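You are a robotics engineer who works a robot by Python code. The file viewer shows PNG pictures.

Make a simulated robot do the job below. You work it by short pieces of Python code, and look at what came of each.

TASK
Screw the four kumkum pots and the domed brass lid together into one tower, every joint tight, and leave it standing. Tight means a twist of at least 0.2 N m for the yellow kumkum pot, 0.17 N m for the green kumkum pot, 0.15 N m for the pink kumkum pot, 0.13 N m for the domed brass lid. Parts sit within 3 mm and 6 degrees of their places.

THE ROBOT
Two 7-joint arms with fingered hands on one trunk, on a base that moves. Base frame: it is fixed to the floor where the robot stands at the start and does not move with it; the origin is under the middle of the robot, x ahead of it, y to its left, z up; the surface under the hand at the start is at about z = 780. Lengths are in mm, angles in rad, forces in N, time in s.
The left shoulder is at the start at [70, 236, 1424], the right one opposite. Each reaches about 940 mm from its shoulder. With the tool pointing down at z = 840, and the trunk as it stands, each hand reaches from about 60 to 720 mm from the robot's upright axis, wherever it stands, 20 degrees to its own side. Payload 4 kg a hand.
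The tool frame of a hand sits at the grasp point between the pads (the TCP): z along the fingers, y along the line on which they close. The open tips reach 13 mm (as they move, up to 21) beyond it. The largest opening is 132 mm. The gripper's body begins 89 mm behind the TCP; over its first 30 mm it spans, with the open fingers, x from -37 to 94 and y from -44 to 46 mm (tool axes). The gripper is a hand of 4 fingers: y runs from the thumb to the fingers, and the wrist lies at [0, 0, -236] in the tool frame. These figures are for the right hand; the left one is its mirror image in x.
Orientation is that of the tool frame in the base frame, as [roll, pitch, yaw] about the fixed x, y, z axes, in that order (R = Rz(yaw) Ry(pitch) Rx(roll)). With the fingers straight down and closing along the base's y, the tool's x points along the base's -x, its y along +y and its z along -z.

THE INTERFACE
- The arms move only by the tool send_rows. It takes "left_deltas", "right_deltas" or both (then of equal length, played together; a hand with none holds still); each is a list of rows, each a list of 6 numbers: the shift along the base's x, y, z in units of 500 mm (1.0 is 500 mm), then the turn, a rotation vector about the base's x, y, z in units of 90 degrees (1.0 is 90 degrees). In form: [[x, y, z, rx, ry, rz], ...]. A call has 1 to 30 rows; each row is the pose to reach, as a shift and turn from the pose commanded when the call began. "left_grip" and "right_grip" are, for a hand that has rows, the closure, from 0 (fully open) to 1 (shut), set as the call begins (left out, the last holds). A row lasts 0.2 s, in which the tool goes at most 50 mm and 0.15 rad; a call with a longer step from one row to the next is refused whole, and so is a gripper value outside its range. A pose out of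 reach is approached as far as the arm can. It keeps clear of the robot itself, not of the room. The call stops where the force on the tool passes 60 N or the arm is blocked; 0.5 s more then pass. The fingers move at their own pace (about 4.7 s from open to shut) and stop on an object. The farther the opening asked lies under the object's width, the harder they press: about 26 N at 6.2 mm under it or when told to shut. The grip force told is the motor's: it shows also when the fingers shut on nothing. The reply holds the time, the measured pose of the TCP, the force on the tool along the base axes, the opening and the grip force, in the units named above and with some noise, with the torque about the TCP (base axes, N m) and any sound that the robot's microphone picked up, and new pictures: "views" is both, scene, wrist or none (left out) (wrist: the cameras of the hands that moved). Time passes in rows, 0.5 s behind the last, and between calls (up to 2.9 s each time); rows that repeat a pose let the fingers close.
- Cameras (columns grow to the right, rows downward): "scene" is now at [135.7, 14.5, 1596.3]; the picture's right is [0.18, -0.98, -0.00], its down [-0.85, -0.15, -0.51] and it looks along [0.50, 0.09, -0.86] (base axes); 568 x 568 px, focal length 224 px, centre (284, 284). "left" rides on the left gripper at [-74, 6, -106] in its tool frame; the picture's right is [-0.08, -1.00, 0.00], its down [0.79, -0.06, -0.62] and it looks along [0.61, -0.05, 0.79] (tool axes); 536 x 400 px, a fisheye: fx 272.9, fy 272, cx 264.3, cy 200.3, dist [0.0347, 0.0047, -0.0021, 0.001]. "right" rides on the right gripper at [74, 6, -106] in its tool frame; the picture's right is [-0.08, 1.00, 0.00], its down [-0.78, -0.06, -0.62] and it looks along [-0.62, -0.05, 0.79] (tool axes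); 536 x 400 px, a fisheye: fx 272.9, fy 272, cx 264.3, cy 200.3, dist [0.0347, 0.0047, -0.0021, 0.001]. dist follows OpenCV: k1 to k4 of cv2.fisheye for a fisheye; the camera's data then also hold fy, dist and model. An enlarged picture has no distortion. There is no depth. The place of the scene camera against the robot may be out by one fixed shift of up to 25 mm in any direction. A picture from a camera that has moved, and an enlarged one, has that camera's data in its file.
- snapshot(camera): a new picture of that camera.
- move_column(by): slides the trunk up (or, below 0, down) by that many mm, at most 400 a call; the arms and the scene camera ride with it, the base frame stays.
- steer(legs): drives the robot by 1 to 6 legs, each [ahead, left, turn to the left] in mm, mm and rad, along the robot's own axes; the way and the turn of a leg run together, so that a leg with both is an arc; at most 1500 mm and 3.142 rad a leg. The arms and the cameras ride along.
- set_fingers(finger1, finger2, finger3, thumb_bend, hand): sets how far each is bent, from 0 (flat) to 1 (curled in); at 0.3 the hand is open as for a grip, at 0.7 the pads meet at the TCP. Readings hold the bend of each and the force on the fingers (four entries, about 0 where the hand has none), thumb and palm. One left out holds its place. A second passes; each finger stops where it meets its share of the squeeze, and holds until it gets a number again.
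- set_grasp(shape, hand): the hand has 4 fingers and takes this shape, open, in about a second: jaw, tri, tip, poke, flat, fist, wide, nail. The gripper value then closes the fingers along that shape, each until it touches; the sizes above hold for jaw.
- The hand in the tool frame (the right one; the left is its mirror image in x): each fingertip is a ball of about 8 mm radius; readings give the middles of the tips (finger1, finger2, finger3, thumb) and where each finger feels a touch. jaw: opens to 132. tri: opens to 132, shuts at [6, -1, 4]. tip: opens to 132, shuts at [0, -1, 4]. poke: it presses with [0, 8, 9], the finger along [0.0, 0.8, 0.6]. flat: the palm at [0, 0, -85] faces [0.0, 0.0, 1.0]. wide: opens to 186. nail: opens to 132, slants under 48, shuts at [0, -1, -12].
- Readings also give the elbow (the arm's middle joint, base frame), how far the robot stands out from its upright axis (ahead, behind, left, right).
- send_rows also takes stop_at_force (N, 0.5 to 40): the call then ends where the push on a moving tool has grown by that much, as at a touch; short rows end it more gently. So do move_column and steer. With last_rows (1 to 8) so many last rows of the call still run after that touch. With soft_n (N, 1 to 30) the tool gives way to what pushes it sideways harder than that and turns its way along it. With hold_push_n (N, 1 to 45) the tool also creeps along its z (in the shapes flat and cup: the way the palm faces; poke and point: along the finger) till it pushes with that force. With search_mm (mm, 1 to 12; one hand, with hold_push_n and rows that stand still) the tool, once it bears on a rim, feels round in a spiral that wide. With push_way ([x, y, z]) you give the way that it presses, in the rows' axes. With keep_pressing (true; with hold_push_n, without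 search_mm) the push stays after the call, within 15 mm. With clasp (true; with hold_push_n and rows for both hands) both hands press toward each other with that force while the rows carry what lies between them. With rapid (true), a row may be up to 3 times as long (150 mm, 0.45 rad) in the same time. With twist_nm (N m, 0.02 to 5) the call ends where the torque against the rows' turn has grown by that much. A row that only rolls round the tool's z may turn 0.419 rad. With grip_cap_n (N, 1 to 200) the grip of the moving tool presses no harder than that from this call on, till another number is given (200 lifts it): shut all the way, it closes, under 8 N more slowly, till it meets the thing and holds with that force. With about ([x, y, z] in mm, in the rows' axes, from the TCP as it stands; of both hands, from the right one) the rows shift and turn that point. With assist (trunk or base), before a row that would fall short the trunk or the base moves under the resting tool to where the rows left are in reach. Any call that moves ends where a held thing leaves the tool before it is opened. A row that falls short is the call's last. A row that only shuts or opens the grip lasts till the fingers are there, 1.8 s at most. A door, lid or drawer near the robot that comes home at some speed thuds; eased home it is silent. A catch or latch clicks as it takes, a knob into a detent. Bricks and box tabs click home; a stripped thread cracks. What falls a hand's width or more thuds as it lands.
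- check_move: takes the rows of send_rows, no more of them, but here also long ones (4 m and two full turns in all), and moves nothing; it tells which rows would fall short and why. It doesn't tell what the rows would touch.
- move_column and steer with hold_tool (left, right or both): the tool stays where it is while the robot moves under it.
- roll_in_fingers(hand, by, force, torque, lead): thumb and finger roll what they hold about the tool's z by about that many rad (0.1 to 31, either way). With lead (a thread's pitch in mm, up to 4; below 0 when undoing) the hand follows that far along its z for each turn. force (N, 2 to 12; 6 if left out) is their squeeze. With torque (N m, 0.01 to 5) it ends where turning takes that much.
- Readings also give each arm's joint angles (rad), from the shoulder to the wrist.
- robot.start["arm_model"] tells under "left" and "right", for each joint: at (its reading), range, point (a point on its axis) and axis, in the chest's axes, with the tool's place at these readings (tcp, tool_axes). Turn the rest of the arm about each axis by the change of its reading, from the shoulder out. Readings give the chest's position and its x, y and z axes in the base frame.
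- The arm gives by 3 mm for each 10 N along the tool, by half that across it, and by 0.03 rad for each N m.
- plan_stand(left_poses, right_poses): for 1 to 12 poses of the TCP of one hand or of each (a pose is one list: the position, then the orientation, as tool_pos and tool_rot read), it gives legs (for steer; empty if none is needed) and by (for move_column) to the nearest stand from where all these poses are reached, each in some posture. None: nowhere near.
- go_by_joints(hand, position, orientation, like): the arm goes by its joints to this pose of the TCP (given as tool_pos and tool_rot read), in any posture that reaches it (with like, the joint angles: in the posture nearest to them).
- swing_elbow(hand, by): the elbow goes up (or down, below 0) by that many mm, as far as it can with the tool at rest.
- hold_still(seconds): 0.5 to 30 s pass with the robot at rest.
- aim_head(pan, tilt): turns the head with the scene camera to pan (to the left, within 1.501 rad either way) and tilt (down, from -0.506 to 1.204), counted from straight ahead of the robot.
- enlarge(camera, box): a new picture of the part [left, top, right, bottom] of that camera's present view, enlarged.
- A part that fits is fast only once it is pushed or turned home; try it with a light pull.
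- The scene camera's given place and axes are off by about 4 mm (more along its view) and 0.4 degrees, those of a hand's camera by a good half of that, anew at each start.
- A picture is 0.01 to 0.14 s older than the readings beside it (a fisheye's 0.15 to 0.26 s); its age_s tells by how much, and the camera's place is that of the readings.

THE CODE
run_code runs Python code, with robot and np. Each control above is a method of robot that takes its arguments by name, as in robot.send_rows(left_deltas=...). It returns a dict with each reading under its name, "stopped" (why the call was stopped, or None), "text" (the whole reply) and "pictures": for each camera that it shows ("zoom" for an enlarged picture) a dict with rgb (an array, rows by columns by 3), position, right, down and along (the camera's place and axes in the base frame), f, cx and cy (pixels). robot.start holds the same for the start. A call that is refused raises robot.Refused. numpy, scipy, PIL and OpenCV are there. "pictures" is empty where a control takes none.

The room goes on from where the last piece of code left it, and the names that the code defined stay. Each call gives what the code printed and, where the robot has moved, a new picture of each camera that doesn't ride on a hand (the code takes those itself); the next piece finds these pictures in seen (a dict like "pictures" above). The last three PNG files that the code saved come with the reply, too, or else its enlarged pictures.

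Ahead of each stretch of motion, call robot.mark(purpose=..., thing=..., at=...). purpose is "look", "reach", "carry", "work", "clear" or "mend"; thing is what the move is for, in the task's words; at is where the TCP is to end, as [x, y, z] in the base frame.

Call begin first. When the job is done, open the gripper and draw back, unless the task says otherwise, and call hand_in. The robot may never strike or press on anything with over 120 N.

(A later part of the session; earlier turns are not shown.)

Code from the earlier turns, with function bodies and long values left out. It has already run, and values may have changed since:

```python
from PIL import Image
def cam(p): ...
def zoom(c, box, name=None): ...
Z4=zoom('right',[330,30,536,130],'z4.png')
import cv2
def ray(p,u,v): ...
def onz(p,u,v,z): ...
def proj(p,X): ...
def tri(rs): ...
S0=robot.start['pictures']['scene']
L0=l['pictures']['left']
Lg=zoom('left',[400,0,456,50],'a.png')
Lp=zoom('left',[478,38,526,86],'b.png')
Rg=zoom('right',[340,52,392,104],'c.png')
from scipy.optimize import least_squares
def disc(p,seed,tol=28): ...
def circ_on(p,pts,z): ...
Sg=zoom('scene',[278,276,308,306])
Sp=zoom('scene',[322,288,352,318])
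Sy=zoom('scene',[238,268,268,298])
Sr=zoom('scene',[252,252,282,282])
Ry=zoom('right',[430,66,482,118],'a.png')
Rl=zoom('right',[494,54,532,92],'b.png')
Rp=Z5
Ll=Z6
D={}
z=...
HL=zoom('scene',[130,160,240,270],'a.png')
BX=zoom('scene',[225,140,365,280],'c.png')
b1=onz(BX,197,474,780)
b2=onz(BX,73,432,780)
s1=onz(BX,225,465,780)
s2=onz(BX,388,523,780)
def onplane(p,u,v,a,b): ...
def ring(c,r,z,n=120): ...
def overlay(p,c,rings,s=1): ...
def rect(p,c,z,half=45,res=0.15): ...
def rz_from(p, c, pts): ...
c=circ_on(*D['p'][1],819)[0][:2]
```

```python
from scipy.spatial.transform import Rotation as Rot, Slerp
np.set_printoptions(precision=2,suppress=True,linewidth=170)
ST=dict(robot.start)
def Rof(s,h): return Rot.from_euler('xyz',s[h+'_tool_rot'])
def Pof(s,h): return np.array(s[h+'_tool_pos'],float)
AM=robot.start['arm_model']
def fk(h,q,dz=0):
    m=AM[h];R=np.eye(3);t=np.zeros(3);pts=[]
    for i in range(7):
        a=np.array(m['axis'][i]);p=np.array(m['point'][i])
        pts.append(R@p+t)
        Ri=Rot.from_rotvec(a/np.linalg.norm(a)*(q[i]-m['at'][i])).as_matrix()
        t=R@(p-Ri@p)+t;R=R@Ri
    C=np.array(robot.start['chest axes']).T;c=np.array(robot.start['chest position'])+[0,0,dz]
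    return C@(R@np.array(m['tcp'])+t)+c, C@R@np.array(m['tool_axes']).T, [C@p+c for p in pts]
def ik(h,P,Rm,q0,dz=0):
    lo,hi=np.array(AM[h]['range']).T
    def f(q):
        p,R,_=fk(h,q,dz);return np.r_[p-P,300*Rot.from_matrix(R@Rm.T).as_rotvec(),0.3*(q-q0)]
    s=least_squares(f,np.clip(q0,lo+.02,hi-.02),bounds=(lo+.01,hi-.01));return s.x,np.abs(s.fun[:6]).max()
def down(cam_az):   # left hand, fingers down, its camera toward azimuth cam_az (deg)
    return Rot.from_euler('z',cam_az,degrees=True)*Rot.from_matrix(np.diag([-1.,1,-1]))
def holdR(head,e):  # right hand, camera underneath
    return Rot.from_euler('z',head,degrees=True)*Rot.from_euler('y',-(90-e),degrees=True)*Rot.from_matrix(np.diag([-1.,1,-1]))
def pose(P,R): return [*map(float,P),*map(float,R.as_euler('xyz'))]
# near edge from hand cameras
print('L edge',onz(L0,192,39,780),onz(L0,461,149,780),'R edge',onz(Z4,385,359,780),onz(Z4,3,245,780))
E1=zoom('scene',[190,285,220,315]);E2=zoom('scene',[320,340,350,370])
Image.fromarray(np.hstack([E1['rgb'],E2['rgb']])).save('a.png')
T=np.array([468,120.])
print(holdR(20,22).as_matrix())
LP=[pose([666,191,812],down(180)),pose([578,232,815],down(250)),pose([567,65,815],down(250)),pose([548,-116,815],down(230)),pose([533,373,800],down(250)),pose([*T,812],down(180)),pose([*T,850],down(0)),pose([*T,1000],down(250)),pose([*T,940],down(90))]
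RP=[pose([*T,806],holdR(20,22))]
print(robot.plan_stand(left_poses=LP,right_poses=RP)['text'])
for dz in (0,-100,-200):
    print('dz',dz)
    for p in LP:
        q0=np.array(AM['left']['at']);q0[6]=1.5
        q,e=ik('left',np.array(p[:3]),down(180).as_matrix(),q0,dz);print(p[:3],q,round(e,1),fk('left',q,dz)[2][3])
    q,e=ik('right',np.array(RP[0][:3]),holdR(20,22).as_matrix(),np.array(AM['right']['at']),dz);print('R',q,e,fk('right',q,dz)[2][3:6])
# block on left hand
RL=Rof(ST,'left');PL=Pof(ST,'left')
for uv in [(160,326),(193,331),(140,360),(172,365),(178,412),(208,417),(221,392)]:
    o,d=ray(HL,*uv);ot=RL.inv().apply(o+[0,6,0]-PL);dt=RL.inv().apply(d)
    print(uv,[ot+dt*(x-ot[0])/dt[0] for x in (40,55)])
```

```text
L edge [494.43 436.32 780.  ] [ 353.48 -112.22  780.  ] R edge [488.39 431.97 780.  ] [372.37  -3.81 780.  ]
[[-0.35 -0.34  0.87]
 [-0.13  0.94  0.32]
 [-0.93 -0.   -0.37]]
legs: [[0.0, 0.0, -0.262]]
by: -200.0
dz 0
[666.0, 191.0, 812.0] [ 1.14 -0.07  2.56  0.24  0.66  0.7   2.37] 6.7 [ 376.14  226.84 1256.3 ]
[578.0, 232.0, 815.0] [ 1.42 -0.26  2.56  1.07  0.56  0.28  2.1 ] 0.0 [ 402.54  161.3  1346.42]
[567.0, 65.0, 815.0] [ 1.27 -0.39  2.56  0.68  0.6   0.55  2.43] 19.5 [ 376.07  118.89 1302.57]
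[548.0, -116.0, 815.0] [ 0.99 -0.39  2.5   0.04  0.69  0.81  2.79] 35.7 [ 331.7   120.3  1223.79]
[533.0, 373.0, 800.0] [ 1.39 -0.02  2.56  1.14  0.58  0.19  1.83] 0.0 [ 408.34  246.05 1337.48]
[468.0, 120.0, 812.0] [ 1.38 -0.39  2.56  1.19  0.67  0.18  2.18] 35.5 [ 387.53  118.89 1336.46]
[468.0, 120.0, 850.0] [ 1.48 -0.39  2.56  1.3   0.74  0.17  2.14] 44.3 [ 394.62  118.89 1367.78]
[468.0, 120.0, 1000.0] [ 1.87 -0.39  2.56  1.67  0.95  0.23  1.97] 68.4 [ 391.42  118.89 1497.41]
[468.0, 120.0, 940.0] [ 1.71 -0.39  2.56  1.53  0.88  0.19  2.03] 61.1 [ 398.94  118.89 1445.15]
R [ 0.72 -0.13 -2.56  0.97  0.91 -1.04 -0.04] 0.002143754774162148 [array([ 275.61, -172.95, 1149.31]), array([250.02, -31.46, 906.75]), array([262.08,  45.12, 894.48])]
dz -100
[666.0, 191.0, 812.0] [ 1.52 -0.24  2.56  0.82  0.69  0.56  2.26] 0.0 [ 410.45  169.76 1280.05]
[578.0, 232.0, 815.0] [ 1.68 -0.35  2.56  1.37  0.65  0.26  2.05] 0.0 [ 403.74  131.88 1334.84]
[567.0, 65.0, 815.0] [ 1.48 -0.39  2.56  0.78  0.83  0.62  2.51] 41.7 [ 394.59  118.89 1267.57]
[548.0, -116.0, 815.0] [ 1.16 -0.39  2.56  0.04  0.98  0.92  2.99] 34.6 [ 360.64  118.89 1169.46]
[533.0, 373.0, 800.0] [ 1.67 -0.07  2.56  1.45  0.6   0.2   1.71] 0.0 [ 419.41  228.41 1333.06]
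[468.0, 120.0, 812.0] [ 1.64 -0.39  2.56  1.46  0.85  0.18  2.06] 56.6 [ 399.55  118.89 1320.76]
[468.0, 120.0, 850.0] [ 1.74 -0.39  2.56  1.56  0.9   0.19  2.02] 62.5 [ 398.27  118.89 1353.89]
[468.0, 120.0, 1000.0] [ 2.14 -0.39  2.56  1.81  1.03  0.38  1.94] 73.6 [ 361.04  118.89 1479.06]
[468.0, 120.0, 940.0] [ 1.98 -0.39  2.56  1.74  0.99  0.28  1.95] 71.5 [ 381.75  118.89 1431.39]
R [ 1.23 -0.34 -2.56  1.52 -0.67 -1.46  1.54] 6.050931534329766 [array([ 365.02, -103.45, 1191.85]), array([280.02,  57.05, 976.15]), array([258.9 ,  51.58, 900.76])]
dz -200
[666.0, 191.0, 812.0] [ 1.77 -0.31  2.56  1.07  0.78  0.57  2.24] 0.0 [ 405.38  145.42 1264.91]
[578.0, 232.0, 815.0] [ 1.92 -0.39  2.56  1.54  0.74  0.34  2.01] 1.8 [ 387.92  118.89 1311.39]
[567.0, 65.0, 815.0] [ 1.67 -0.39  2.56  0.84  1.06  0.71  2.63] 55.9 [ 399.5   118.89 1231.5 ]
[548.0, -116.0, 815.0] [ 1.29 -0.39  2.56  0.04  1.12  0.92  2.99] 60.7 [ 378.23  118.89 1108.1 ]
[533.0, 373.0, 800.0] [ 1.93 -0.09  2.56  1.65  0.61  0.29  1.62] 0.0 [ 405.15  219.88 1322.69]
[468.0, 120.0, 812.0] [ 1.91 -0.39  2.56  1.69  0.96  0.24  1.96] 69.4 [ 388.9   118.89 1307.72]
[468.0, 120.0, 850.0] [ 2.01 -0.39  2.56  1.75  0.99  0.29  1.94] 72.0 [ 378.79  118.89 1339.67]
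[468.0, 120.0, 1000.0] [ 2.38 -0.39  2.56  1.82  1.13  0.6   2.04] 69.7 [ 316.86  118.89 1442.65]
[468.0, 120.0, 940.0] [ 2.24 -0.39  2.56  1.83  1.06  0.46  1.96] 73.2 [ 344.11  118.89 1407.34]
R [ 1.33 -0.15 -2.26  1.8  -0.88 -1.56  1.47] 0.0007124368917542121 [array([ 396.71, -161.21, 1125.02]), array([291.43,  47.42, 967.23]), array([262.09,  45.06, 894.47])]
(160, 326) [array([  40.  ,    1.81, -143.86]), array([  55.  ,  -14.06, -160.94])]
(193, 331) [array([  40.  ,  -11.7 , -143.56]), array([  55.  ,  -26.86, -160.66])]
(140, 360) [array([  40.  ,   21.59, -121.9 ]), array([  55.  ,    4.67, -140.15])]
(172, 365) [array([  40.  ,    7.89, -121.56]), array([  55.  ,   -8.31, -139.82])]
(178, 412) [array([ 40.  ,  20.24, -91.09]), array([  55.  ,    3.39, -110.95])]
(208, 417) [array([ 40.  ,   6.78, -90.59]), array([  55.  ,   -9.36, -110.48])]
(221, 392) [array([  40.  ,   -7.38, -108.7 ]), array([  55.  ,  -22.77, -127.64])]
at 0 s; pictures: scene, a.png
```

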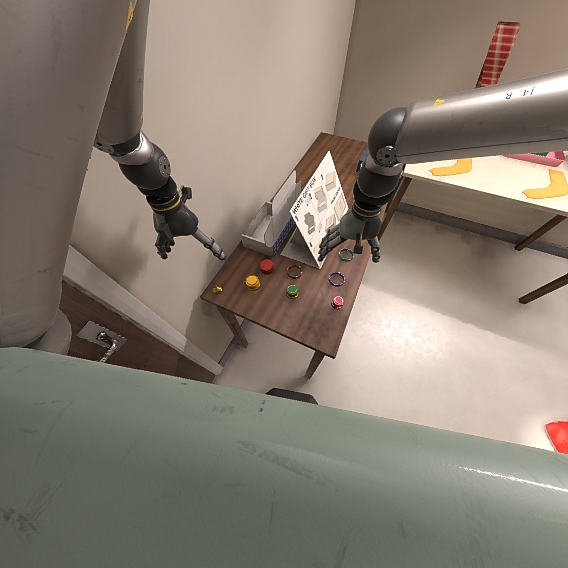

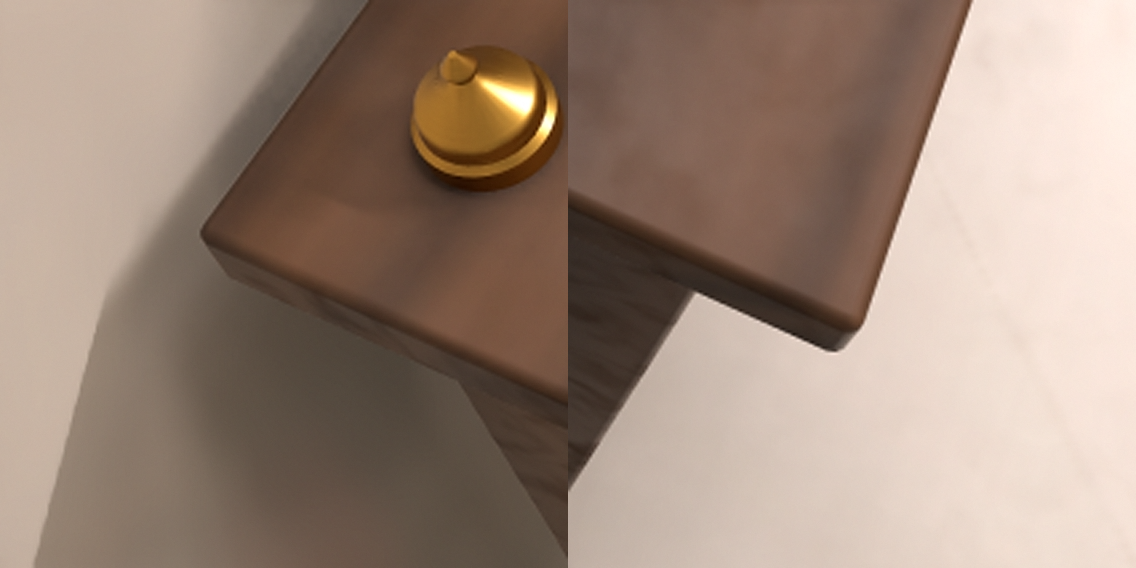

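```python
import time
def _rod(a,t):
    K=np.array([[0,-a[2],a[1]],[a[2],0,-a[0]],[-a[1],a[0],0]]);return np.eye(3)+np.sin(t)*K+(1-np.cos(t))*K@K
AMn={h:{k:np.array(v,float) for k,v in AM[h].items()} for h in AM}
for h in AMn: AMn[h]['axis']/=np.linalg.norm(AMn[h]['axis'],axis=1)[:,None]
def fkc(h,q):
    m=AMn[h];R=np.eye(3);t=np.zeros(3);pts=[];ax=[]
    for i in range(7):
        p=m['point'][i];pts.append(R@p+t);ax.append(R@m['axis'][i])
        Ri=_rod(m['axis'][i],q[i]-m['at'][i]);t=R@(p-Ri@p)+t;R=R@Ri
    return R@m['tcp']+t,R@m['tool_axes'].T,np.array(pts),np.array(ax)
def chest(bx=0,by=0,hd=0,dz=0):
    C=Rot.from_euler('z',hd).as_matrix();return C,np.array([bx,by,0])+C@np.array([6.4,0,1424.3+dz])
def ikc(h,P,Rm,q0,ch,it=60,center=0.0):
    C,c=ch;P=C.T@(np.array(P)-c);Rm=C.T@Rm;lo,hi=AMn[h]['range'].T;q=np.clip(np.array(q0,float),lo+.02,hi-.02)
    for k in range(it):
        p,R,pts,ax=fkc(h,q);e=np.r_[(P-p)/300,Rot.from_matrix(Rm@R.T).as_rotvec()]
        if np.abs(e).max()<1e-3 and (center==0 or k>it-10): break
        J=np.vstack([np.cross(ax,p-pts).T/300,ax.T])
        w=np.ones(7)
        for _ in range(3):
            Jw=J*w;Jp=Jw.T@np.linalg.inv(Jw@Jw.T+1e-3*np.eye(6));dq=Jp@e
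            if center and k<it-10:
                g=center*(1/(q-lo+.05)**2-1/(hi-q+.05)**2);dq=dq+w*((np.eye(7)-Jp@Jw)@(w*np.clip(g,-.3,.3)))
            bad=((q<=lo+.021)&(dq<0))|((q>=hi-.021)&(dq>0))
            if not bad.any():break
            w[bad]=0
        dq*=min(1,.4/max(np.abs(dq).max(),1e-9));q=np.clip(q+dq,lo+.02,hi-.02)
    p,R,pts,ax=fkc(h,q)
    return q,max(np.linalg.norm(P-p),300*np.linalg.norm(Rot.from_matrix(Rm@R.T).as_rotvec())),pts@C.T+c
def margin(h,q): lo,hi=AMn[h]['range'].T;return float(np.minimum(q-lo,hi-q)[:6].min())
rng=np.random.default_rng(0)
def sols(h,P,R,ch,n=40):
    lo,hi=AMn[h]['range'].T;out=[]
    for i in range(n):
        q,e,pts=ikc(h,P,R.as_matrix(),rng.uniform(lo,hi),ch,40)
        if e<1: out.append((q,pts[3]))
    return sorted(out,key=lambda a:a[0][2])
t0=time.time()
for hd in (0,-0.26):
  for dz in (-150,):
    ch=chest(0,0,hd,dz);print('== hd',hd,'dz',dz)
    for n,P in dict(red=[666,191,812],green=[567,65,815],pink=[548,-116,815],lid=[533,373,800],T=[*T,850],T2=[*T,980]).items():
        s=sols('left',P,down(90),ch);print(n,len(s))
        for q,el in s[::max(1,len(s)//4)]+s[-1:]: print('   ',q,el.round(),round(margin('left',q),2))
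    s=sols('right',[*T,806],holdR(20,22),ch);print('hold',len(s))
    for q,el in s[::max(1,len(s)//6)]: print('   ',q,el.round(),round(margin('right',q),2))
print(time.time()-t0)
```

```text
== hd 0 dz -150
red 17
    [ 1.64  0.13 -2.55  0.97 -0.73  0.55 -0.52] [ 418.  264. 1276.] 0.02
    [ 1.28  0.21 -1.4   0.58 -1.39 -0.24 -1.25] [ 404.  278. 1182.] 0.08
    [ 0.68 -0.05 -0.17  1.04  0.44 -1.73  2.86] [ 313.  215. 1025.] 0.27
    [ 1.6  -0.31  2.43  0.93  0.86  0.5   0.78] [ 408.  149. 1264.] 0.09
    [ 1.64 -0.29  2.55  0.97  0.74  0.55  0.68] [ 410.  154. 1275.] 0.02
    [ 1.64 -0.29  2.55  0.97  0.74  0.55  0.68] [ 410.  154. 1275.] 0.02
green 23
    [ 1.79 -0.01 -2.55  1.4  -0.62  0.36 -0.09] [ 415.  215. 1327.] 0.02
    [ 1.44  0.22 -1.86  1.26 -1.23 -0.02 -0.51] [ 413.  281. 1224.] 0.24
    [ 0.58 -0.01 -0.73  1.3   1.12 -1.99  2.71] [282. 211. 999.] 0.02
    [ 0.58 -0.01 -0.73  1.3   1.11 -1.98  2.71] [282. 210. 998.] 0.02
    [ 0.49 -0.04 -0.57  1.39  0.72 -1.92  2.98] [259. 203. 983.] 0.09
    [ 0.48 -0.33  0.15  1.3  -1.1  -1.98 -2.06] [252. 126. 998.] 0.03
pink 10
    [ 1.53 -0.34 -2.19  0.88 -1.06  0.34 -0.25] [ 389.   95. 1245.] 0.06
    [ 1.35 -0.3  -1.77  0.71 -1.33 -0.04 -0.55] [ 384.  103. 1199.] 0.1
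    [ 1.26 -0.3  -1.53  0.63 -1.41 -0.27 -0.67] [ 379.  103. 1179.] 0.06
    [ 0.54 -0.36 -0.55  1.11  0.09 -1.75 -2.58] [ 260.   96. 1017.] 0.04
    [ 0.54 -0.37 -0.51  1.11 -0.07 -1.76 -2.45] [ 259.   96. 1017.] 0.03
    [ 0.56 -0.38 -0.42  1.08 -0.42 -1.75 -2.17] [ 264.   94. 1021.] 0.02
lid 23
    [ 1.73  0.78 -2.42  1.53 -0.84  0.15 -0.82] [ 333.  465. 1294.] 0.14
    [ 0.99  0.89 -1.16  1.38 -1.44 -0.33 -1.17] [ 279.  487. 1154.] 0.02
    [ 0.29  0.07  0.31  1.59 -0.08 -1.89  2.9 ] [199. 268. 952.] 0.11
    [ 0.4  -0.06  0.61  1.53 -0.82 -1.95 -2.91] [232. 233. 965.] 0.06
    [ 1.51 -0.31  2.02  1.48  1.1  -0.01  0.4 ] [ 409.  155. 1243.] 0.09
    [ 1.75 -0.15  2.45  1.55  0.72  0.2   0.17] [ 416.  204. 1313.] 0.12
T 5
    [ 1.89  0.29 -2.4   1.89 -0.78  0.08 -0.07] [ 400.  314. 1359.] 0.16
    [ 1.77  0.39 -2.22  1.87 -0.97  0.02 -0.15] [ 399.  344. 1322.] 0.35
    [ 1.45  0.52 -1.77  1.82 -1.35 -0.16 -0.28] [ 385.  380. 1231.] 0.12
    [ 1.42  0.52 -1.73  1.81 -1.37 -0.18 -0.29] [ 383.  382. 1223.] 0.09
    [ 1.35  0.53 -1.63  1.8  -1.44 -0.22 -0.31] [ 379.  383. 1204.] 0.02
    [ 1.35  0.53 -1.63  1.8  -1.44 -0.22 -0.31] [ 379.  383. 1204.] 0.02
T2 4
    [ 2.19  0.35 -2.33  2.02 -0.87  0.32 -0.01] [ 354.  332. 1453.] 0.23
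    [ 1.9   0.51 -1.93  1.98 -1.28  0.19 -0.12] [ 375.  379. 1368.] 0.19
    [ 1.78  0.54 -1.78  1.96 -1.41  0.13 -0.15] [ 380.  386. 1334.] 0.05
    [ 1.75  0.54 -1.74  1.96 -1.45  0.11 -0.16] [ 380.  388. 1326.] 0.02
    [ 1.75  0.54 -1.74  1.96 -1.45  0.11 -0.16] [ 380.  388. 1326.] 0.02
hold 18
    [ 1.34 -0.22 -2.55  1.71 -0.07 -1.51  0.95] [ 391. -143. 1173.] 0.02
    [ 1.32 -0.25 -2.46  1.68 -0.62 -1.51  1.42] [ 386. -130. 1169.] 0.11
    [ 0.76  0.08 -2.18  1.56  1.35 -1.01 -0.92] [ 299. -238. 1011.] 0.11
    [ 0.42  0.18 -1.73  1.6   1.15 -0.7  -1.2 ] [ 210. -266.  956.] 0.31
    [ 0.16  0.16 -1.4   1.64  0.97 -0.51 -1.4 ] [ 134. -260.  933.] 0.5
    [ 0.01  0.11 -1.21  1.65  0.84 -0.42 -1.52] [  88. -244.  927.] 0.51
== hd -0.26 dz -150
red 20
    [ 1.75  0.57 -2.55  1.32 -0.74  0.35 -0.49] [ 465.  298. 1306.] 0.02
    [ 1.51  0.71 -2.    1.22 -1.12  0.11 -0.77] [ 453.  335. 1245.] 0.35
    [ 0.46  0.16  0.05  1.36  0.42 -1.86  2.88] [318. 217. 982.] 0.14
    [ 1.37 -0.3   1.73  1.15  1.3  -0.09  0.97] [ 433.   54. 1204.] 0.1
    [ 1.76 -0.09  2.55  1.33  0.65  0.38  0.49] [ 460.  108. 1315.] 0.02
green 9
    [ 1.83  0.38 -2.55  1.66 -0.69  0.18 -0.08] [ 471.  236. 1337.] 0.02
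    [ 1.56  0.59 -2.04  1.6  -1.1  -0.02 -0.3 ] [ 467.  295. 1258.] 0.37
    [ 1.23  0.64 -1.52  1.53 -1.41 -0.26 -0.45] [ 447.  314. 1180.] 0.06
    [ 1.21  0.64 -1.49  1.53 -1.42 -0.27 -0.46] [ 446.  314. 1175.] 0.04
    [ 0.28 -0.18  0.2   1.67 -0.58 -1.99 -2.49] [236. 124. 954.] 0.02
    [ 0.28 -0.18  0.2   1.67 -0.58 -1.99 -2.49] [236. 124. 954.] 0.02
pink 20
    [ 1.78 -0.08 -2.52  1.37 -0.64  0.37  0.22] [ 448.   77. 1323.] 0.04
    [ 1.53  0.11 -2.03  1.27 -1.12  0.1  -0.12] [ 467.  128. 1248.] 0.35
    [ 1.28  0.16 -1.56  1.16 -1.42 -0.25 -0.33] [ 457.  146. 1176.] 0.05
    [ 0.41 -0.17 -0.36  1.42 -0.01 -1.87 -2.48] [270. 100. 975.] 0.14
    [ 0.49 -0.37  0.11  1.25 -1.17 -1.99 -1.66] [ 274.   43. 1005.] 0.02
lid 32
    [ 1.88  1.22 -2.54  1.7  -0.89  0.02 -0.88] [ 343.  484. 1291.] 0.02
    [ 0.36  1.2  -0.52  1.6  -1.45 -0.35 -1.14] [ 284.  497. 1154.] 0.02
    [ 0.05  0.32  0.32  1.72  0.76 -1.99  2.34] [207. 311. 951.] 0.02
    [ 1.22 -0.13  1.66  1.6   1.44 -0.35  0.37] [ 441.  110. 1154.] 0.02
    [ 1.89  0.27  2.54  1.75  0.49  0.15 -0.11] [ 468.  233. 1354.] 0.02
T 6
    [ 1.96  0.62 -2.54  2.1  -0.78 -0.05 -0.01] [ 448.  317. 1365.] 0.02
    [ 1.97  0.62 -2.54  2.1  -0.78 -0.05 -0.01] [ 448.  317. 1365.] 0.02
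    [ 1.58  0.86 -1.98  2.07 -1.21 -0.18 -0.13] [ 433.  380. 1266.] 0.26
    [ 1.43  0.89 -1.78  2.05 -1.33 -0.22 -0.16] [ 425.  389. 1235.] 0.13
    [ 1.42  0.89 -1.76  2.05 -1.34 -0.22 -0.16] [ 425.  389. 1233.] 0.13
    [ 1.33  0.9  -1.65  2.04 -1.4  -0.25 -0.18] [ 420.  392. 1216.] 0.07
    [ 1.33  0.9  -1.65  2.04 -1.4  -0.25 -0.18] [ 420.  392. 1216.] 0.07
T2 15
    [ 2.26  0.73 -2.41  2.24 -1.01  0.2   0.04] [ 401.  361. 1432.] 0.16
    [ 1.97  0.88 -2.01  2.22 -1.32  0.13 -0.01] [ 415.  391. 1359.] 0.14
    [-0.75  2.55  0.53  2.25 -0.8   0.24  0.08] [ 389.  328. 1475.] 0.02
    [-0.75  2.55  0.53  2.25 -0.8   0.24  0.08] [ 389.  328. 1475.] 0.02
    [-1.08  2.29  1.01  2.22 -1.24  0.15  0.  ] [ 411.  385. 1379.] 0.07
    [-1.13  2.28  1.08  2.22 -1.29  0.14 -0.01] [ 413.  389. 1367.] 0.02
hold 14
    [ 0.93 -0.14 -2.37  1.48  0.99 -1.08 -0.49] [ 278. -245. 1054.] 0.2
    [ 0.69 -0.02 -2.08  1.48  1.   -0.86 -0.85] [ 220. -266.  998.] 0.38
    [ 0.53  0.02 -1.87  1.49  0.95 -0.72 -1.03] [ 176. -268.  970.] 0.43
    [ 0.38  0.04 -1.69  1.5   0.87 -0.61 -1.19] [ 134. -262.  950.] 0.44
    [ 0.21  0.03 -1.48  1.52  0.77 -0.5  -1.36] [  87. -246.  935.] 0.43
    [-0.16 -0.11 -1.03  1.56  0.47 -0.3  -1.75] [ -12. -175.  934.] 0.29
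    [-0.46 -0.38 -0.63  1.58  0.1  -0.21 -2.15] [-66. -75. 980.] 0.02
4.129018306732178
at 0 s; pictures: none, as the robot has not moved
```

```python
F0=Rot.from_matrix(np.diag([-1.,1,-1]))
def downR(cam_az,tilt=0):  # right hand, fingers down, camera toward azimuth cam_az; tilt leans the hand toward its camera side
    return Rot.from_euler('z',cam_az-180,degrees=True)*Rot.from_euler('y',-tilt,degrees=True)*F0
def holdL(head,e):
    return Rot.from_euler('z',head,degrees=True)*Rot.from_euler('y',-(90-e),degrees=True)*Rot.from_euler('z',180,degrees=True)*F0
T=np.array([458,80.])
tg=dict(red=[666,191,812],yel=[578,232,815],green=[567,65,815],pink=[548,-116,815],lid=[533,373,800],lidh=[533,373,900],T=[*T,812],T2=[*T,1000])
res=[]
for bx,by in ((0,0),(20,80),(35,140),(60,70)):
  for hd in (0.1,0.25,0.4,0.55):
    for dz in (-150,-220):
        ch=chest(bx,by,hd,dz);ms=[]
        for n,P in tg.items():
            q,e,pts=ikc('right',P,downR(180+np.degrees(hd)).as_matrix(),AM['right']['at'],ch,50,0.01)
            ms.append(margin('right',q) if e<1.5 else -e/100)
        q,e,pts=ikc('left',[*T,806],holdL(-25,24).as_matrix(),[.3,.1,-1.5,1.6,.9,-.6,1.3],ch,50,0.01)
        print(bx,by,hd,dz,np.array(ms),'| hold',q,round(e,1),pts[3].round())
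print(robot.plan_stand(right_poses=[pose(P,downR(200)) for P in tg.values()],left_poses=[pose([*T,806],holdL(-25,24))])['text'])
w1=np.array([288,496,0.]);w2=np.array([477,452,0.])
print('handle',onplane(S0,105,340,w1,w2),onplane(S0,103,360,w1-[0,50,0],w2-[0,50,0]))
```

```text
0 0 0.1 -150 [-0.42 -0.42  0.36  0.38 -2.48 -1.99  0.38  0.42] | hold [ 0.45  0.76 -1.66  1.96  0.75 -0.5  -0.96] 0.0 [ 143.  468. 1028.]
0 0 0.1 -220 [-0.35 -0.97  0.36  0.36 -1.92 -1.26  0.39  0.43] | hold [ 0.52  0.82 -1.65  2.17  0.75 -0.65 -1.02] 0.0 [151. 487. 980.]
0 0 0.25 -150 [-0.35 -0.04  0.38  0.37 -0.72 -1.28  0.39  0.41] | hold [ 0.56  0.65 -1.71  1.9   0.61 -0.5  -0.91] 0.0 [ 114.  463. 1022.]
0 0 0.25 -220 [-0.1   0.04  0.37  0.33 -1.08 -1.34  0.4   0.41] | hold [ 0.65  0.71 -1.71  2.1   0.59 -0.66 -0.92] 0.0 [124. 483. 977.]
0 0 0.4 -150 [ 0.06  0.31  0.38  0.35 -0.34 -0.27  0.39  0.38] | hold [ 0.63  0.53 -1.75  1.83  0.48 -0.48 -0.85] 0.0 [  84.  453. 1018.]
0 0 0.4 -220 [ 0.27  0.34  0.36  0.28 -0.28 -0.69  0.38  0.37] | hold [ 0.74  0.58 -1.74  2.02  0.44 -0.64 -0.82] 0.0 [ 96. 476. 975.]
0 0 0.55 -150 [ 0.36  0.37  0.37  0.33 -0.04  0.08  0.37  0.33] | hold [ 0.68  0.41 -1.77  1.75  0.36 -0.45 -0.81] 0.0 [  56.  438. 1015.]
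0 0 0.55 -220 [0.33 0.36 0.33 0.22 0.05 0.11 0.35 0.32] | hold [ 0.8   0.45 -1.77  1.94  0.3  -0.61 -0.75] 0.0 [ 69. 463. 974.]
20 80 0.1 -150 [-0.06  0.1   0.39  0.37 -0.65 -0.8   0.39  0.41] | hold [ 0.34  0.54 -1.62  1.91  0.85 -0.56 -1.17] 0.0 [156. 483. 979.]
20 80 0.1 -220 [ 0.02  0.14  0.38  0.33 -1.01 -0.36  0.4   0.41] | hold [ 0.34  0.57 -1.55  2.12  0.88 -0.7  -1.32] 0.0 [156. 491. 913.]
20 80 0.25 -150 [ 0.31  0.36  0.38  0.35 -0.53 -0.1   0.38  0.36] | hold [ 0.45  0.45 -1.71  1.85  0.73 -0.58 -1.09] 0.0 [135. 481. 981.]
20 80 0.25 -220 [ 0.33  0.36  0.36  0.29 -0.12 -0.08  0.38  0.36] | hold [ 0.51  0.48 -1.69  2.05  0.77 -0.74 -1.18] 0.0 [147. 493. 922.]
20 80 0.4 -150 [0.37 0.38 0.37 0.33 0.13 0.2  0.37 0.23] | hold [ 0.52  0.36 -1.75  1.79  0.6  -0.57 -1.02] 0.0 [108. 474. 982.]
20 80 0.4 -220 [0.34 0.37 0.34 0.22 0.18 0.21 0.35 0.23] | hold [ 0.61  0.39 -1.75  1.99  0.61 -0.75 -1.05] 0.0 [126. 491. 929.]
20 80 0.55 -150 [0.38 0.38 0.35 0.34 0.36 0.36 0.34 0.11] | hold [ 0.56  0.26 -1.78  1.72  0.47 -0.54 -0.97] 0.0 [ 78. 462. 981.]
20 80 0.55 -220 [0.34 0.36 0.29 0.13 0.36 0.36 0.23 0.1 ] | hold [ 0.66  0.28 -1.78  1.92  0.45 -0.72 -0.95] 0.0 [ 99. 483. 933.]
35 140 0.1 -150 [ 0.27  0.33  0.39  0.36 -0.13 -0.07  0.38  0.34] | hold [ 0.25  0.37 -1.57  1.84  0.9  -0.57 -1.31] 0.0 [155. 486. 951.]
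35 140 0.1 -220 [ 0.32  0.35  0.37  0.3  -0.08 -0.05  0.38  0.33] | hold [ 0.18  0.36 -1.45  2.05  0.92 -0.68 -1.54] 0.0 [136. 480. 875.]
35 140 0.25 -150 [0.37 0.38 0.38 0.34 0.14 0.18 0.37 0.21] | hold [ 0.37  0.3  -1.7   1.78  0.81 -0.6  -1.22] 0.0 [144. 486. 956.]
35 140 0.25 -220 [0.35 0.38 0.34 0.24 0.17 0.19 0.32 0.2 ] | hold [ 0.38  0.31 -1.65  1.98  0.87 -0.75 -1.38] 0.0 [148. 489. 888.]
35 140 0.4 -150 [0.38 0.39 0.36 0.33 0.36 0.37 0.34 0.08] | hold [ 0.43  0.22 -1.76  1.72  0.69 -0.6  -1.14] 0.0 [120. 481. 959.]
35 140 0.4 -220 [0.35 0.37 0.31 0.15 0.37 0.38 0.21 0.08] | hold [ 0.5   0.23 -1.75  1.92  0.74 -0.78 -1.23] 0.0 [138. 491. 899.]
35 140 0.55 -150 [ 0.37  0.38  0.33  0.4   0.39  0.38  0.25 -0.1 ] | hold [ 0.45  0.14 -1.78  1.66  0.56 -0.57 -1.1 ] 0.0 [ 89. 470. 959.]
35 140 0.55 -220 [ 0.33  0.35  0.25  0.23  0.38  0.37  0.1  -0.1 ] | hold [ 0.55  0.15 -1.79  1.86  0.58 -0.76 -1.12] 0.0 [112. 487. 905.]
60 70 0.1 -150 [ 0.06  0.14  0.39  0.37 -1.05 -0.36  0.39  0.39] | hold [ 0.18  0.58 -1.55  1.99  0.88 -0.49 -1.29] 0.0 [148. 481. 973.]
60 70 0.1 -220 [ 0.14  0.17  0.39  0.33 -0.43 -0.34  0.4   0.39] | hold [ 0.14  0.59 -1.46  2.2   0.9  -0.61 -1.48] 0.0 [137. 483. 903.]
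60 70 0.25 -150 [ 0.36  0.36  0.39  0.34 -0.15 -0.08  0.38  0.26] | hold [ 0.33  0.51 -1.67  1.93  0.79 -0.53 -1.21] 0.0 [133. 479. 974.]
60 70 0.25 -220 [ 0.35  0.37  0.37  0.28 -0.1  -0.06  0.38  0.26] | hold [ 0.34  0.53 -1.63  2.14  0.82 -0.68 -1.35] 0.0 [135. 486. 908.]
60 70 0.4 -150 [0.38 0.38 0.37 0.32 0.14 0.18 0.37 0.14] | hold [ 0.42  0.43 -1.74  1.88  0.66 -0.54 -1.14] 0.0 [109. 474. 974.]
60 70 0.4 -220 [0.36 0.38 0.34 0.21 0.17 0.19 0.26 0.14] | hold [ 0.48  0.45 -1.73  2.08  0.7  -0.71 -1.22] 0.0 [121. 486. 914.]
60 70 0.55 -150 [0.38 0.39 0.35 0.34 0.36 0.37 0.29 0.02] | hold [ 0.49  0.35 -1.78  1.82  0.53 -0.53 -1.08] 0.0 [ 81. 463. 974.]
60 70 0.55 -220 [0.35 0.37 0.3  0.12 0.36 0.37 0.15 0.02] | hold [ 0.57  0.37 -1.78  2.02  0.54 -0.71 -1.1 ] 0.0 [ 98. 481. 920.]
legs: [[75.0, 225.0, 0.0]]
by: -300.0
handle [ 221.99  511.37 1009.8 ] [ 173.23  472.72 1027.46]
at 0 s; pictures: scene
```

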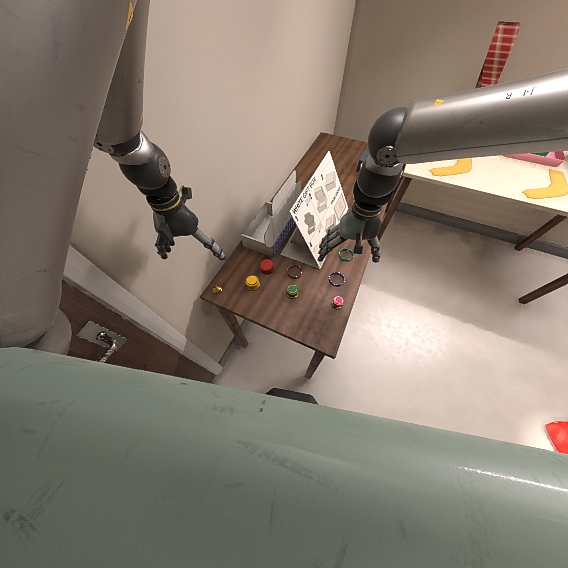

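```python
def Tedge(y,d=65):
    a=np.array([490.,432]);b=np.array([347.,-119]);u=(a-b)/np.linalg.norm(a-b);n=np.array([u[1],-u[0]])
    p=b+d*n;return p+u*(y-p[1])/u[1]
res=[];t0=time.time()
for ty in (-20,50,120):
 T=Tedge(ty)
 tg=dict(red=[666,191,812],yel=[578,232,815],green=[567,65,815],pink=[548,-116,815],pinkh=[548,-116,940],lid=[533,373,800],T=[*T,830],T2=[*T,990])
 for bx,by in ((0,0),(0,-80),(-60,0),(-60,-80),(-120,0),(-120,-80),(0,-160),(-60,-160),(-120,80)):
  for hd in (-0.25,-0.4,-0.55,-0.7):
    for dz in (0,-100,-180):
        ch=chest(bx,by,hd,dz);ms=[]
        for n,P in tg.items():
            q,e,pts=ikc('left',P,down(np.degrees(hd)+60).as_matrix(),AM['left']['at'],ch,35,0.005)
            ms.append(margin('left',q) if e<1.5 else -e/100)
            if e>1.5: break
        if e>1.5: continue
        q,e,pts=ikc('right',[*T,806],holdR(15,24).as_matrix(),[.3,.1,-1.5,1.6,.9,-.6,-1.3],ch,40,0.01)
        ms.append(margin('right',q) if e<1.5 else -e/100)
        res.append((min(ms),ty,bx,by,hd,dz,np.array(ms),q,pts[3].round()))
res.sort(key=lambda a:-a[0])
for a in res[:40]: print(round(a[0],2),*a[1:])
print(time.time()-t0)
```

```text
0.15 -20 -120 -80 -0.7 -180 [0.29 0.35 0.34 0.23 0.22 0.38 0.23 0.21 0.15] [ 0.46 -0.25 -1.59  1.23  0.35 -0.55 -1.05] [ -31. -312.  950.]
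0.14 -20 -60 -80 -0.7 -100 [0.32 0.3  0.33 0.15 0.14 0.2  0.16 0.14 0.23] [ 0.27 -0.18 -1.58  1.16  0.44 -0.36 -1.19] [ -30. -294. 1001.]
0.14 50 -120 0 -0.7 -180 [0.32 0.34 0.34 0.16 0.14 0.37 0.23 0.21 0.14] [ 0.51 -0.26 -1.59  1.18  0.31 -0.53 -0.98] [ -17. -237.  960.]
0.12 -20 -60 -160 -0.55 -180 [0.31 0.35 0.33 0.13 0.12 0.36 0.19 0.13 0.15] [ 0.29 -0.25 -1.63  1.3   0.67 -0.6  -1.28] [  18. -348.  930.]
0.11 50 -120 80 -0.7 -100 [0.34 0.34 0.32 0.17 0.11 0.3  0.12 0.11 0.23] [ 0.48 -0.17 -1.51  1.02  0.24 -0.28 -0.97] [ -38. -179. 1028.]
0.11 120 -120 80 -0.7 -180 [0.33 0.34 0.3  0.12 0.11 0.35 0.24 0.22 0.12] [ 0.55 -0.28 -1.58  1.12  0.27 -0.51 -0.92] [  -4. -159.  969.]
0.1 50 -120 80 -0.7 -180 [0.33 0.34 0.3  0.12 0.11 0.35 0.11 0.1  0.31] [ 0.54 -0.09 -1.47  1.32  0.19 -0.51 -0.98] [ -39. -213.  953.]
0.1 -20 -120 0 -0.7 -100 [0.33 0.33 0.35 0.19 0.15 0.27 0.11 0.1  0.26] [ 0.44 -0.14 -1.52  1.09  0.27 -0.31 -1.01] [ -52. -260. 1020.]
0.1 -20 -120 -80 -0.55 -100 [0.11 0.34 0.35 0.15 0.12 0.3  0.11 0.1  0.19] [ 0.41 -0.21 -1.55  1.03  0.45 -0.38 -1.01] [ -16. -300. 1019.]
0.1 -20 -60 -160 -0.55 -100 [0.32 0.31 0.34 0.14 0.13 0.25 0.18 0.18 0.1 ] [ 0.23 -0.3  -1.61  1.    0.61 -0.37 -1.18] [   9. -322. 1011.]
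0.1 -20 -120 0 -0.7 -180 [0.32 0.34 0.34 0.16 0.14 0.37 0.1  0.1  0.33] [ 0.5  -0.07 -1.48  1.37  0.23 -0.53 -1.02] [ -52. -291.  945.]
0.09 -20 -120 -80 -0.55 -180 [0.3  0.33 0.34 0.12 0.11 0.32 0.1  0.09 0.26] [ 0.46 -0.14 -1.53  1.33  0.45 -0.61 -1.08] [ -11. -331.  942.]
0.09 -20 -60 -80 -0.7 -180 [0.33 0.38 0.33 0.14 0.14 0.48 0.17 0.09 0.27] [ 0.32 -0.13 -1.58  1.44  0.46 -0.58 -1.25] [ -26. -318.  922.]
0.07 -20 -120 -80 -0.7 -100 [0.28 0.3  0.34 0.25 0.23 0.23 0.22 0.23 0.07] [ 0.37 -0.33 -1.58  0.91  0.36 -0.3  -1.04] [ -37. -273. 1029.]
0.07 -20 0 -80 -0.7 0 [0.36 0.32 0.34 0.1  0.07 0.31 0.07 0.1  0.21] [ 0.12 -0.19 -1.56  0.87  0.48 -0.04 -1.21] [  -4. -258. 1092.]
0.07 50 -60 -80 -0.7 -180 [0.33 0.38 0.33 0.14 0.14 0.48 0.28 0.12 0.07] [ 0.28 -0.33 -1.63  1.2   0.51 -0.54 -1.25] [   1. -253.  939.]
0.06 -20 -60 -160 -0.7 -180 [0.32 0.43 0.35 0.26 0.25 0.53 0.23 0.06 0.08] [ 0.22 -0.32 -1.64  1.23  0.56 -0.54 -1.33] [ -15. -324.  933.]
0.06 50 -120 0 -0.55 -100 [0.29 0.35 0.3  0.11 0.06 0.32 0.11 0.1  0.18] [ 0.45 -0.22 -1.55  0.98  0.42 -0.36 -0.96] [  -3. -222. 1027.]
0.05 50 -60 0 -0.7 -100 [0.34 0.32 0.32 0.09 0.05 0.26 0.16 0.17 0.21] [ 0.31 -0.19 -1.57  1.12  0.41 -0.35 -1.14] [ -15. -218. 1006.]
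0.05 50 -120 -80 -0.55 -180 [0.3  0.33 0.34 0.12 0.11 0.32 0.23 0.21 0.05] [ 0.49 -0.35 -1.63  1.06  0.48 -0.59 -0.98] [  22. -268.  967.]
0.05 50 -120 0 -0.55 -180 [0.32 0.34 0.27 0.07 0.05 0.33 0.11 0.1  0.26] [ 0.5  -0.14 -1.52  1.29  0.4  -0.59 -1.02] [   1. -256.  949.]
0.04 50 -120 0 -0.7 -100 [0.33 0.33 0.35 0.19 0.15 0.27 0.23 0.23 0.04] [ 0.41 -0.36 -1.57  0.84  0.33 -0.27 -1.  ] [ -23. -192. 1038.]
0.04 50 -60 0 -0.7 -180 [0.33 0.35 0.31 0.06 0.04 0.42 0.17 0.15 0.26] [ 0.37 -0.14 -1.57  1.4   0.41 -0.58 -1.19] [ -12. -245.  929.]
0.04 120 -60 0 -0.7 -180 [0.33 0.35 0.31 0.06 0.04 0.42 0.3  0.18 0.06] [ 0.34 -0.34 -1.63  1.16  0.47 -0.54 -1.18] [  16. -180.  946.]
0.04 120 -120 0 -0.55 -180 [0.32 0.34 0.27 0.07 0.05 0.33 0.23 0.22 0.04] [ 0.54 -0.36 -1.62  1.02  0.43 -0.58 -0.92] [  33. -192.  975.]
0.03 120 -120 80 -0.55 -100 [0.29 0.36 0.21 0.15 0.03 0.34 0.12 0.11 0.16] [ 0.49 -0.24 -1.55  0.92  0.38 -0.34 -0.91] [  11. -143. 1035.]
0.02 120 -120 80 -0.55 -180 [0.33 0.34 0.17 0.06 0.02 0.33 0.11 0.1  0.25] [ 0.54 -0.15 -1.5   1.24  0.35 -0.57 -0.96] [  13. -179.  957.]
0.02 -20 -60 -160 -0.7 -100 [0.29 0.26 0.32 0.26 0.26 0.16 0.28 0.11 0.02] [ 0.16 -0.38 -1.62  0.92  0.51 -0.29 -1.25] [ -17. -298. 1018.]
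0.02 -20 -60 0 -0.7 0 [0.38 0.35 0.34 0.13 0.08 0.33 0.03 0.02 0.23] [ 0.29 -0.17 -1.52  0.82  0.36 -0.03 -1.07] [ -25. -222. 1102.]
0.02 -20 -60 0 -0.7 -100 [0.34 0.32 0.32 0.09 0.05 0.26 0.02 0.02 0.4 ] [ 0.35 -0.   -1.53  1.32  0.35 -0.36 -1.12] [ -44. -280.  999.]
0.02 -20 -60 0 -0.7 -180 [0.33 0.35 0.31 0.06 0.04 0.42 0.02 0.02 0.45] [ 0.4   0.05 -1.5   1.58  0.33 -0.58 -1.15] [ -42. -304.  925.]
0.02 -20 -60 -80 -0.55 0 [0.35 0.36 0.35 0.11 0.04 0.36 0.05 0.02 0.13] [ 0.22 -0.27 -1.5   0.7   0.51 -0.05 -1.07] [   6. -252. 1107.]
0.02 -20 -60 -80 -0.55 -100 [0.35 0.33 0.32 0.05 0.02 0.28 0.02 0.02 0.31] [ 0.28 -0.09 -1.55  1.25  0.54 -0.4  -1.18] [  -7. -316.  996.]
0.02 -20 -60 -80 -0.55 -180 [0.33 0.34 0.31 0.02 0.02 0.37 0.02 0.02 0.36] [ 0.33 -0.05 -1.54  1.51  0.57 -0.62 -1.27] [  -2. -337.  918.]
0.02 -20 -60 -80 -0.7 0 [0.37 0.34 0.36 0.18 0.15 0.34 0.15 0.17 0.02] [ 0.18 -0.38 -1.45  0.58  0.38  0.07 -1.2 ] [ -10. -223. 1120.]
0.02 -20 0 -160 -0.55 0 [0.37 0.34 0.35 0.1  0.07 0.35 0.11 0.15 0.02] [ 0.01 -0.38 -1.42  0.63  0.58  0.07 -1.29] [  28. -268. 1114.]
0.02 -20 -60 -160 -0.4 -100 [0.33 0.34 0.34 0.04 0.02 0.3  0.05 0.04 0.18] [ 0.26 -0.22 -1.58  1.09  0.71 -0.43 -1.16] [  35. -340. 1004.]
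0.02 -20 -60 -160 -0.4 -180 [0.33 0.33 0.32 0.02 0.02 0.31 0.05 0.03 0.23] [ 0.3  -0.17 -1.58  1.37  0.78 -0.63 -1.31] [  43. -360.  924.]
0.02 50 -60 -80 -0.55 -100 [0.35 0.33 0.32 0.05 0.02 0.28 0.18 0.19 0.09] [ 0.28 -0.31 -1.61  0.97  0.58 -0.37 -1.12] [  23. -247. 1016.]
0.02 50 -60 -80 -0.55 -180 [0.33 0.34 0.31 0.02 0.02 0.37 0.18 0.17 0.15] [ 0.35 -0.25 -1.63  1.28  0.62 -0.61 -1.21] [  34. -277.  936.]
11.564629793167114
at 0 s; pictures: none, as the robot has not moved
```

```python
for n,uv in dict(skirting=(250,296),leg=(186,243),dresser=(440,313),dresser2=(478,275),base1=(266,125),base2=(266,165),base3=(296,197),base4=(388,135),base5=(312,90)).items(): print(n,onz(L0,*uv,0 if 'base' not in n else 100).round())
from scipy.optimize import minimize
def evalstand(x,verbose=False):
    bx,by,hd,dz,ty,head=x;T=Tedge(ty)
    tg=dict(red=[666,191,812],yel=[578,232,815],green=[567,65,815],pink=[548,-116,815],pinkh=[548,-116,930],lid=[533,373,800],lidh=[533,373,900],T=[*T,815],T2=[*T,975])
    ch=chest(bx,by,hd,dz);ms=[]
    for n,P in tg.items():
        q,e,pts=ikc('left',P,down(np.degrees(hd)+60).as_matrix(),AM['left']['at'],ch,32,0.004)
        ms.append(margin('left',q) if e<1.5 else -e/100)
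        if verbose: print(n,q,pts[3].round(),round(ms[-1],2))
    q,e,pts=ikc('right',[*T,806],holdR(head,24).as_matrix(),[.3,.1,-1.5,1.6,.9,-.6,-1.3],ch,40,0.01)
    ms.append(margin('right',q) if e<1.5 else -e/100)
    if verbose: print('hold',q,pts[3].round(),pts[5].round(),round(ms[-1],2))
    return np.array(ms)
for x in ([-100,-100,-0.7,-170,-30,30],[-100,-100,-0.8,-170,-50,35],[-90,-130,-0.75,-170,-50,35],[-60,-130,-0.75,-130,-60,40],[-100,-60,-0.85,-170,-50,35]):
    print(x);evalstand(x,True)
```

```text
skirting [-1458.   292.     0.]
leg [-841.  754.    0.]
dresser [-1926. -1897.     0.]
dresser2 [-1211. -1947.     0.]
base1 [ 71. 283. 100.]
base2 [-135.  266.  100.]
base3 [-317.   93.  100.]
base4 [  88. -298.  100.]
base5 [251. 104. 100.]
[-100, -100, -0.7, -170, -30, 30]
red [ 1.7   0.67  2.3   1.08  0.86  0.45 -0.83] [ 454.   48. 1269.] 0.27
yel [ 1.87  0.67  2.23  1.48  0.74  0.31 -1.15] [ 449.   52. 1314.] 0.34
green [ 1.81  0.24  2.26  1.68  0.81  0.16 -0.85] [ 424.  -96. 1315.] 0.3
pink [ 1.76 -0.17  2.29  1.65  0.87  0.14 -0.41] [ 345. -214. 1303.] 0.23
pinkh [ 2.07 -0.18  2.31  1.8   0.86  0.35 -0.51] [ 320. -198. 1402.] 0.22
lid [ 1.93  1.02  2.18  1.3   0.69  0.4  -1.4 ] [ 424.  171. 1295.] 0.38
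lidh [ 2.25  0.89  1.88  1.45  0.74  0.5  -1.44] [ 412.  153. 1371.] 0.69
T [ 1.82 -0.17  2.33  2.11  0.83 -0.12 -0.75] [ 342. -214. 1321.] 0.23
T2 [ 2.36 -0.19  2.3   2.31  0.68  0.28 -0.9 ] [ 276. -163. 1487.] 0.21
hold [ 0.5  -0.14 -1.52  1.3   0.04 -0.4  -1.01] [ -18. -371.  959.] [ 250. -138.  902.] 0.26
[-100, -100, -0.8, -170, -50, 35]
red [ 1.78  0.82  2.3   1.14  0.78  0.47 -1.05] [ 465.   43. 1281.] 0.27
yel [ 1.94  0.81  2.17  1.5   0.71  0.31 -1.32] [ 459.   49. 1319.] 0.4
green [ 1.85  0.38  2.25  1.73  0.76  0.15 -1.03] [ 441. -100. 1324.] 0.32
pink [ 1.77 -0.06  2.27  1.72  0.86  0.11 -0.58] [ 360. -233. 1307.] 0.29
pinkh [ 2.1  -0.07  2.27  1.88  0.81  0.33 -0.69] [ 334. -210. 1414.] 0.3
lid [ 2.04  1.16  2.06  1.28  0.69  0.41 -1.54] [ 429.  167. 1293.] 0.5
lidh [ 2.34  1.    1.71  1.42  0.79  0.5  -1.55] [ 423.  144. 1364.] 0.63
T [ 1.81 -0.1   2.31  2.16  0.84 -0.16 -0.86] [ 348. -241. 1319.] 0.26
T2 [ 2.37 -0.14  2.24  2.36  0.67  0.25 -1.02] [ 280. -186. 1491.] 0.15
hold [ 0.56 -0.17 -1.52  1.25 -0.14 -0.29 -0.98] [ -30. -382.  970.] [ 255. -174.  902.] 0.23
[-90, -130, -0.75, -170, -50, 35]
red [ 1.76  0.8   2.3   1.12  0.8   0.47 -1.02] [ 468.   36. 1278.] 0.27
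yel [ 1.93  0.81  2.18  1.47  0.71  0.32 -1.3 ] [ 462.   45. 1317.] 0.39
green [ 1.85  0.38  2.25  1.73  0.76  0.15 -1.03] [ 449. -105. 1324.] 0.32
pink [ 1.78 -0.09  2.28  1.76  0.86  0.09 -0.58] [ 370. -245. 1308.] 0.29
pinkh [ 2.11 -0.09  2.28  1.91  0.8   0.31 -0.7 ] [ 342. -223. 1416.] 0.29
lid [ 2.03  1.17  2.1   1.23  0.68  0.45 -1.52] [ 425.  164. 1290.] 0.47
lidh [ 2.33  1.01  1.74  1.37  0.78  0.52 -1.52] [ 420.  141. 1361.] 0.63
T [ 1.81 -0.1   2.31  2.19  0.84 -0.17 -0.88] [ 365. -248. 1318.] 0.26
T2 [ 2.38 -0.14  2.23  2.39  0.67  0.24 -1.04] [ 292. -196. 1493.] 0.13
hold [ 0.51 -0.16 -1.53  1.29 -0.07 -0.35 -1.02] [ -17. -402.  962.] [ 255. -174.  902.] 0.24
[-60, -130, -0.75, -130, -60, 40]
red [ 1.64  0.76  2.31  1.18  0.84  0.32 -1.  ] [ 500.   21. 1291.] 0.26
yel [ 1.8   0.82  2.25  1.51  0.73  0.21 -1.31] [ 496.   42. 1327.] 0.32
green [ 1.72  0.34  2.27  1.76  0.8   0.01 -1.01] [ 480. -121. 1324.] 0.29
pink [ 1.68 -0.14  2.29  1.79  0.86 -0.03 -0.55] [ 390. -260. 1313.] 0.27
pinkh [ 2.02 -0.14  2.3   1.98  0.81  0.18 -0.7 ] [ 371. -243. 1428.] 0.26
lid [ 1.92  1.22  2.23  1.26  0.62  0.37 -1.59] [ 451.  174. 1310.] 0.34
lidh [ 2.23  1.05  1.81  1.43  0.77  0.41 -1.57] [ 455.  145. 1379.] 0.69
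T [ 1.67 -0.19  2.35  2.19  0.86 -0.32 -0.79] [ 377. -273. 1308.] 0.22
T2 [ 2.26 -0.17  2.3   2.46  0.7   0.07 -1.01] [ 333. -222. 1501.] 0.06
hold [ 0.5  -0.09 -1.55  1.28 -0.12 -0.22 -1.05] [  -5. -419.  994.] [ 264. -199.  902.] 0.31
[-100, -60, -0.85, -170, -50, 35]
red [ 1.81  0.79  2.28  1.22  0.76  0.43 -1.09] [ 470.   47. 1290.] 0.29
yel [ 1.95  0.78  2.16  1.57  0.71  0.27 -1.34] [ 465.   52. 1323.] 0.41
green [ 1.85  0.36  2.25  1.76  0.76  0.14 -1.03] [ 437.  -94. 1325.] 0.32
pink [ 1.77 -0.07  2.27  1.71  0.87  0.12 -0.56] [ 350. -218. 1306.] 0.29
pinkh [ 2.09 -0.08  2.27  1.86  0.82  0.33 -0.67] [ 326. -195. 1412.] 0.29
lid [ 2.04  1.12  2.03  1.39  0.71  0.34 -1.57] [ 445.  169. 1300.] 0.54
lidh [ 2.33  0.96  1.69  1.53  0.8   0.44 -1.59] [ 435.  146. 1372.] 0.64
T [ 1.81 -0.14  2.32  2.16  0.84 -0.15 -0.82] [ 330. -232. 1319.] 0.25
T2 [ 2.37 -0.16  2.27  2.36  0.67  0.25 -0.97] [ 267. -170. 1491.] 0.16
hold [ 0.6  -0.14 -1.51  1.25 -0.2  -0.23 -0.96] [ -42. -361.  977.] [ 255. -174.  902.] 0.26
at 0 s; pictures: none, as the robot has not moved
```

```python
def upd(r):
    ST.update({k:v for k,v in r.items() if k not in('pictures',)});return r
def show(r,hs=('left','right'),keys=('tool_pos','tool_rot','wrist_force','moment','finger_gap','gripper_force','finger forces','fingertips','joint angles','elbow')):
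    print('t',r.get('t'),'stopped:',r['stopped'])
    for h in hs:
        for k in keys:
            if h+'_'+k in r: print(' ',h,k,r[h+'_'+k])
th=-0.78
V=np.array([[np.sin(th)/th,-(1-np.cos(th))/th],[(1-np.cos(th))/th,np.sin(th)/th]])
a=np.linalg.solve(V,[-100,-85]);print(a)
print(evalstand([-100,-85,th,-170,-42,24],True))
robot.mark(purpose='reach',thing='red kumkum pot',at=[666,191,812])
r=upd(robot.steer(legs=[[float(a[0]),float(a[1]),th]]));print(r['text'])
S1=r['pictures']['scene'];ST1=dict(ST)
L1=robot.snapshot(camera='left');print(L1['text'],L1.keys());L1=L1['pictures']['left']
Image.fromarray(L1['rgb']).save('a.png')
```

```text
[ -61.73 -119.65]
red [ 1.76  0.75  2.29  1.15  0.8   0.45 -0.98] [ 463.   46. 1281.] 0.27
yel [ 1.92  0.74  2.19  1.52  0.72  0.29 -1.27] [ 458.   52. 1319.] 0.38
green [ 1.84  0.32  2.25  1.72  0.78  0.15 -0.96] [ 433.  -96. 1321.] 0.31
pink [ 1.77 -0.11  2.28  1.69  0.87  0.12 -0.5 ] [ 351. -221. 1304.] 0.29
pinkh [ 2.08 -0.12  2.28  1.84  0.83  0.34 -0.61] [ 325. -201. 1408.] 0.28
lid [ 2.    1.09  2.1   1.34  0.69  0.38 -1.51] [ 433.  170. 1298.] 0.47
lidh [ 2.3   0.94  1.77  1.47  0.77  0.48 -1.53] [ 424.  148. 1371.] 0.66
T [ 1.81 -0.15  2.32  2.14  0.84 -0.14 -0.8 ] [ 339. -227. 1319.] 0.25
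T2 [ 2.37 -0.16  2.28  2.34  0.68  0.26 -0.96] [ 274. -171. 1490.] 0.17
hold [ 0.46 -0.16 -1.54  1.3   0.1  -0.44 -1.05] [ -45. -348.  954.] [ 237. -130.  902.] 0.24
[0.27 0.38 0.31 0.29 0.28 0.47 0.66 0.25 0.17 0.24]
t: 2.6
left_tool_pos: [455.7, -176.7, 1126.1]
left_tool_rot: [-3.14, -0.003, 2.367]
left_wrist_force: [0.0, 0.4, 0.0]
left_moment: [0.0, -0.01, 0.01]
left_finger_gap: 131.8
left_gripper_force: 0.0
left_shape: jaw
left_bend: [0.3, 0.3, 0.3, 0.3]
left_finger forces: [0.0, 0.0, 0.0, 0.0, 0.1, 0.1]
left_fingertips: [[-22.7, 74.4, 5.5], [0.6, 73.6, 4.9], [22.5, 74.5, 4.6], [-0.4, -75.3, 3.5]]
left_joint angles: [2.314, -0.337, 2.512, 2.105, 0.705, 0.319, -1.569]
left_elbow: [235.1, -217.9, 1632.9]
right_tool_pos: [231.3, -525.8, 1095.9]
right_tool_rot: [-3.139, -0.003, 2.367]
right_wrist_force: [0.5, -0.8, 0.7]
right_moment: [0.04, 0.05, 0.01]
right_finger_gap: 132.2
right_gripper_force: 0.1
right_shape: jaw
right_bend: [0.3, 0.3, 0.3, 0.3]
right_finger forces: [0.0, 0.1, 0.0, 0.0, 0.0, 0.0]
right_fingertips: [[22.2, 73.4, 4.2], [-0.4, 74.0, 5.2], [-23.1, 74.4, 4.7], [0.5, -75.0, 4.1]]
right_joint angles: [1.925, 0.284, -2.138, 1.656, -1.082, 0.298, 1.347]
right_elbow: [-30.8, -580.3, 1529.4]
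trunk travel left (down, up): [-904.0, 36.0]
robot x, y, heading: [-96.4, -83.2, -0.775]
stands out: [592.0, 288.0, 404.0, 382.0]
chest position: [-92.7, -87.4, 1424.4]
chest axes: [[0.7158, -0.6983, -0.0043], [0.6983, 0.7158, -0.0013], [0.004, -0.0021, 1.0]]
head pan, tilt: [0.178, 1.037]
taken dict_keys(['stopped', 'text', 'taken', 'pictures'])
at 3 s; pictures: scene, a.png
```

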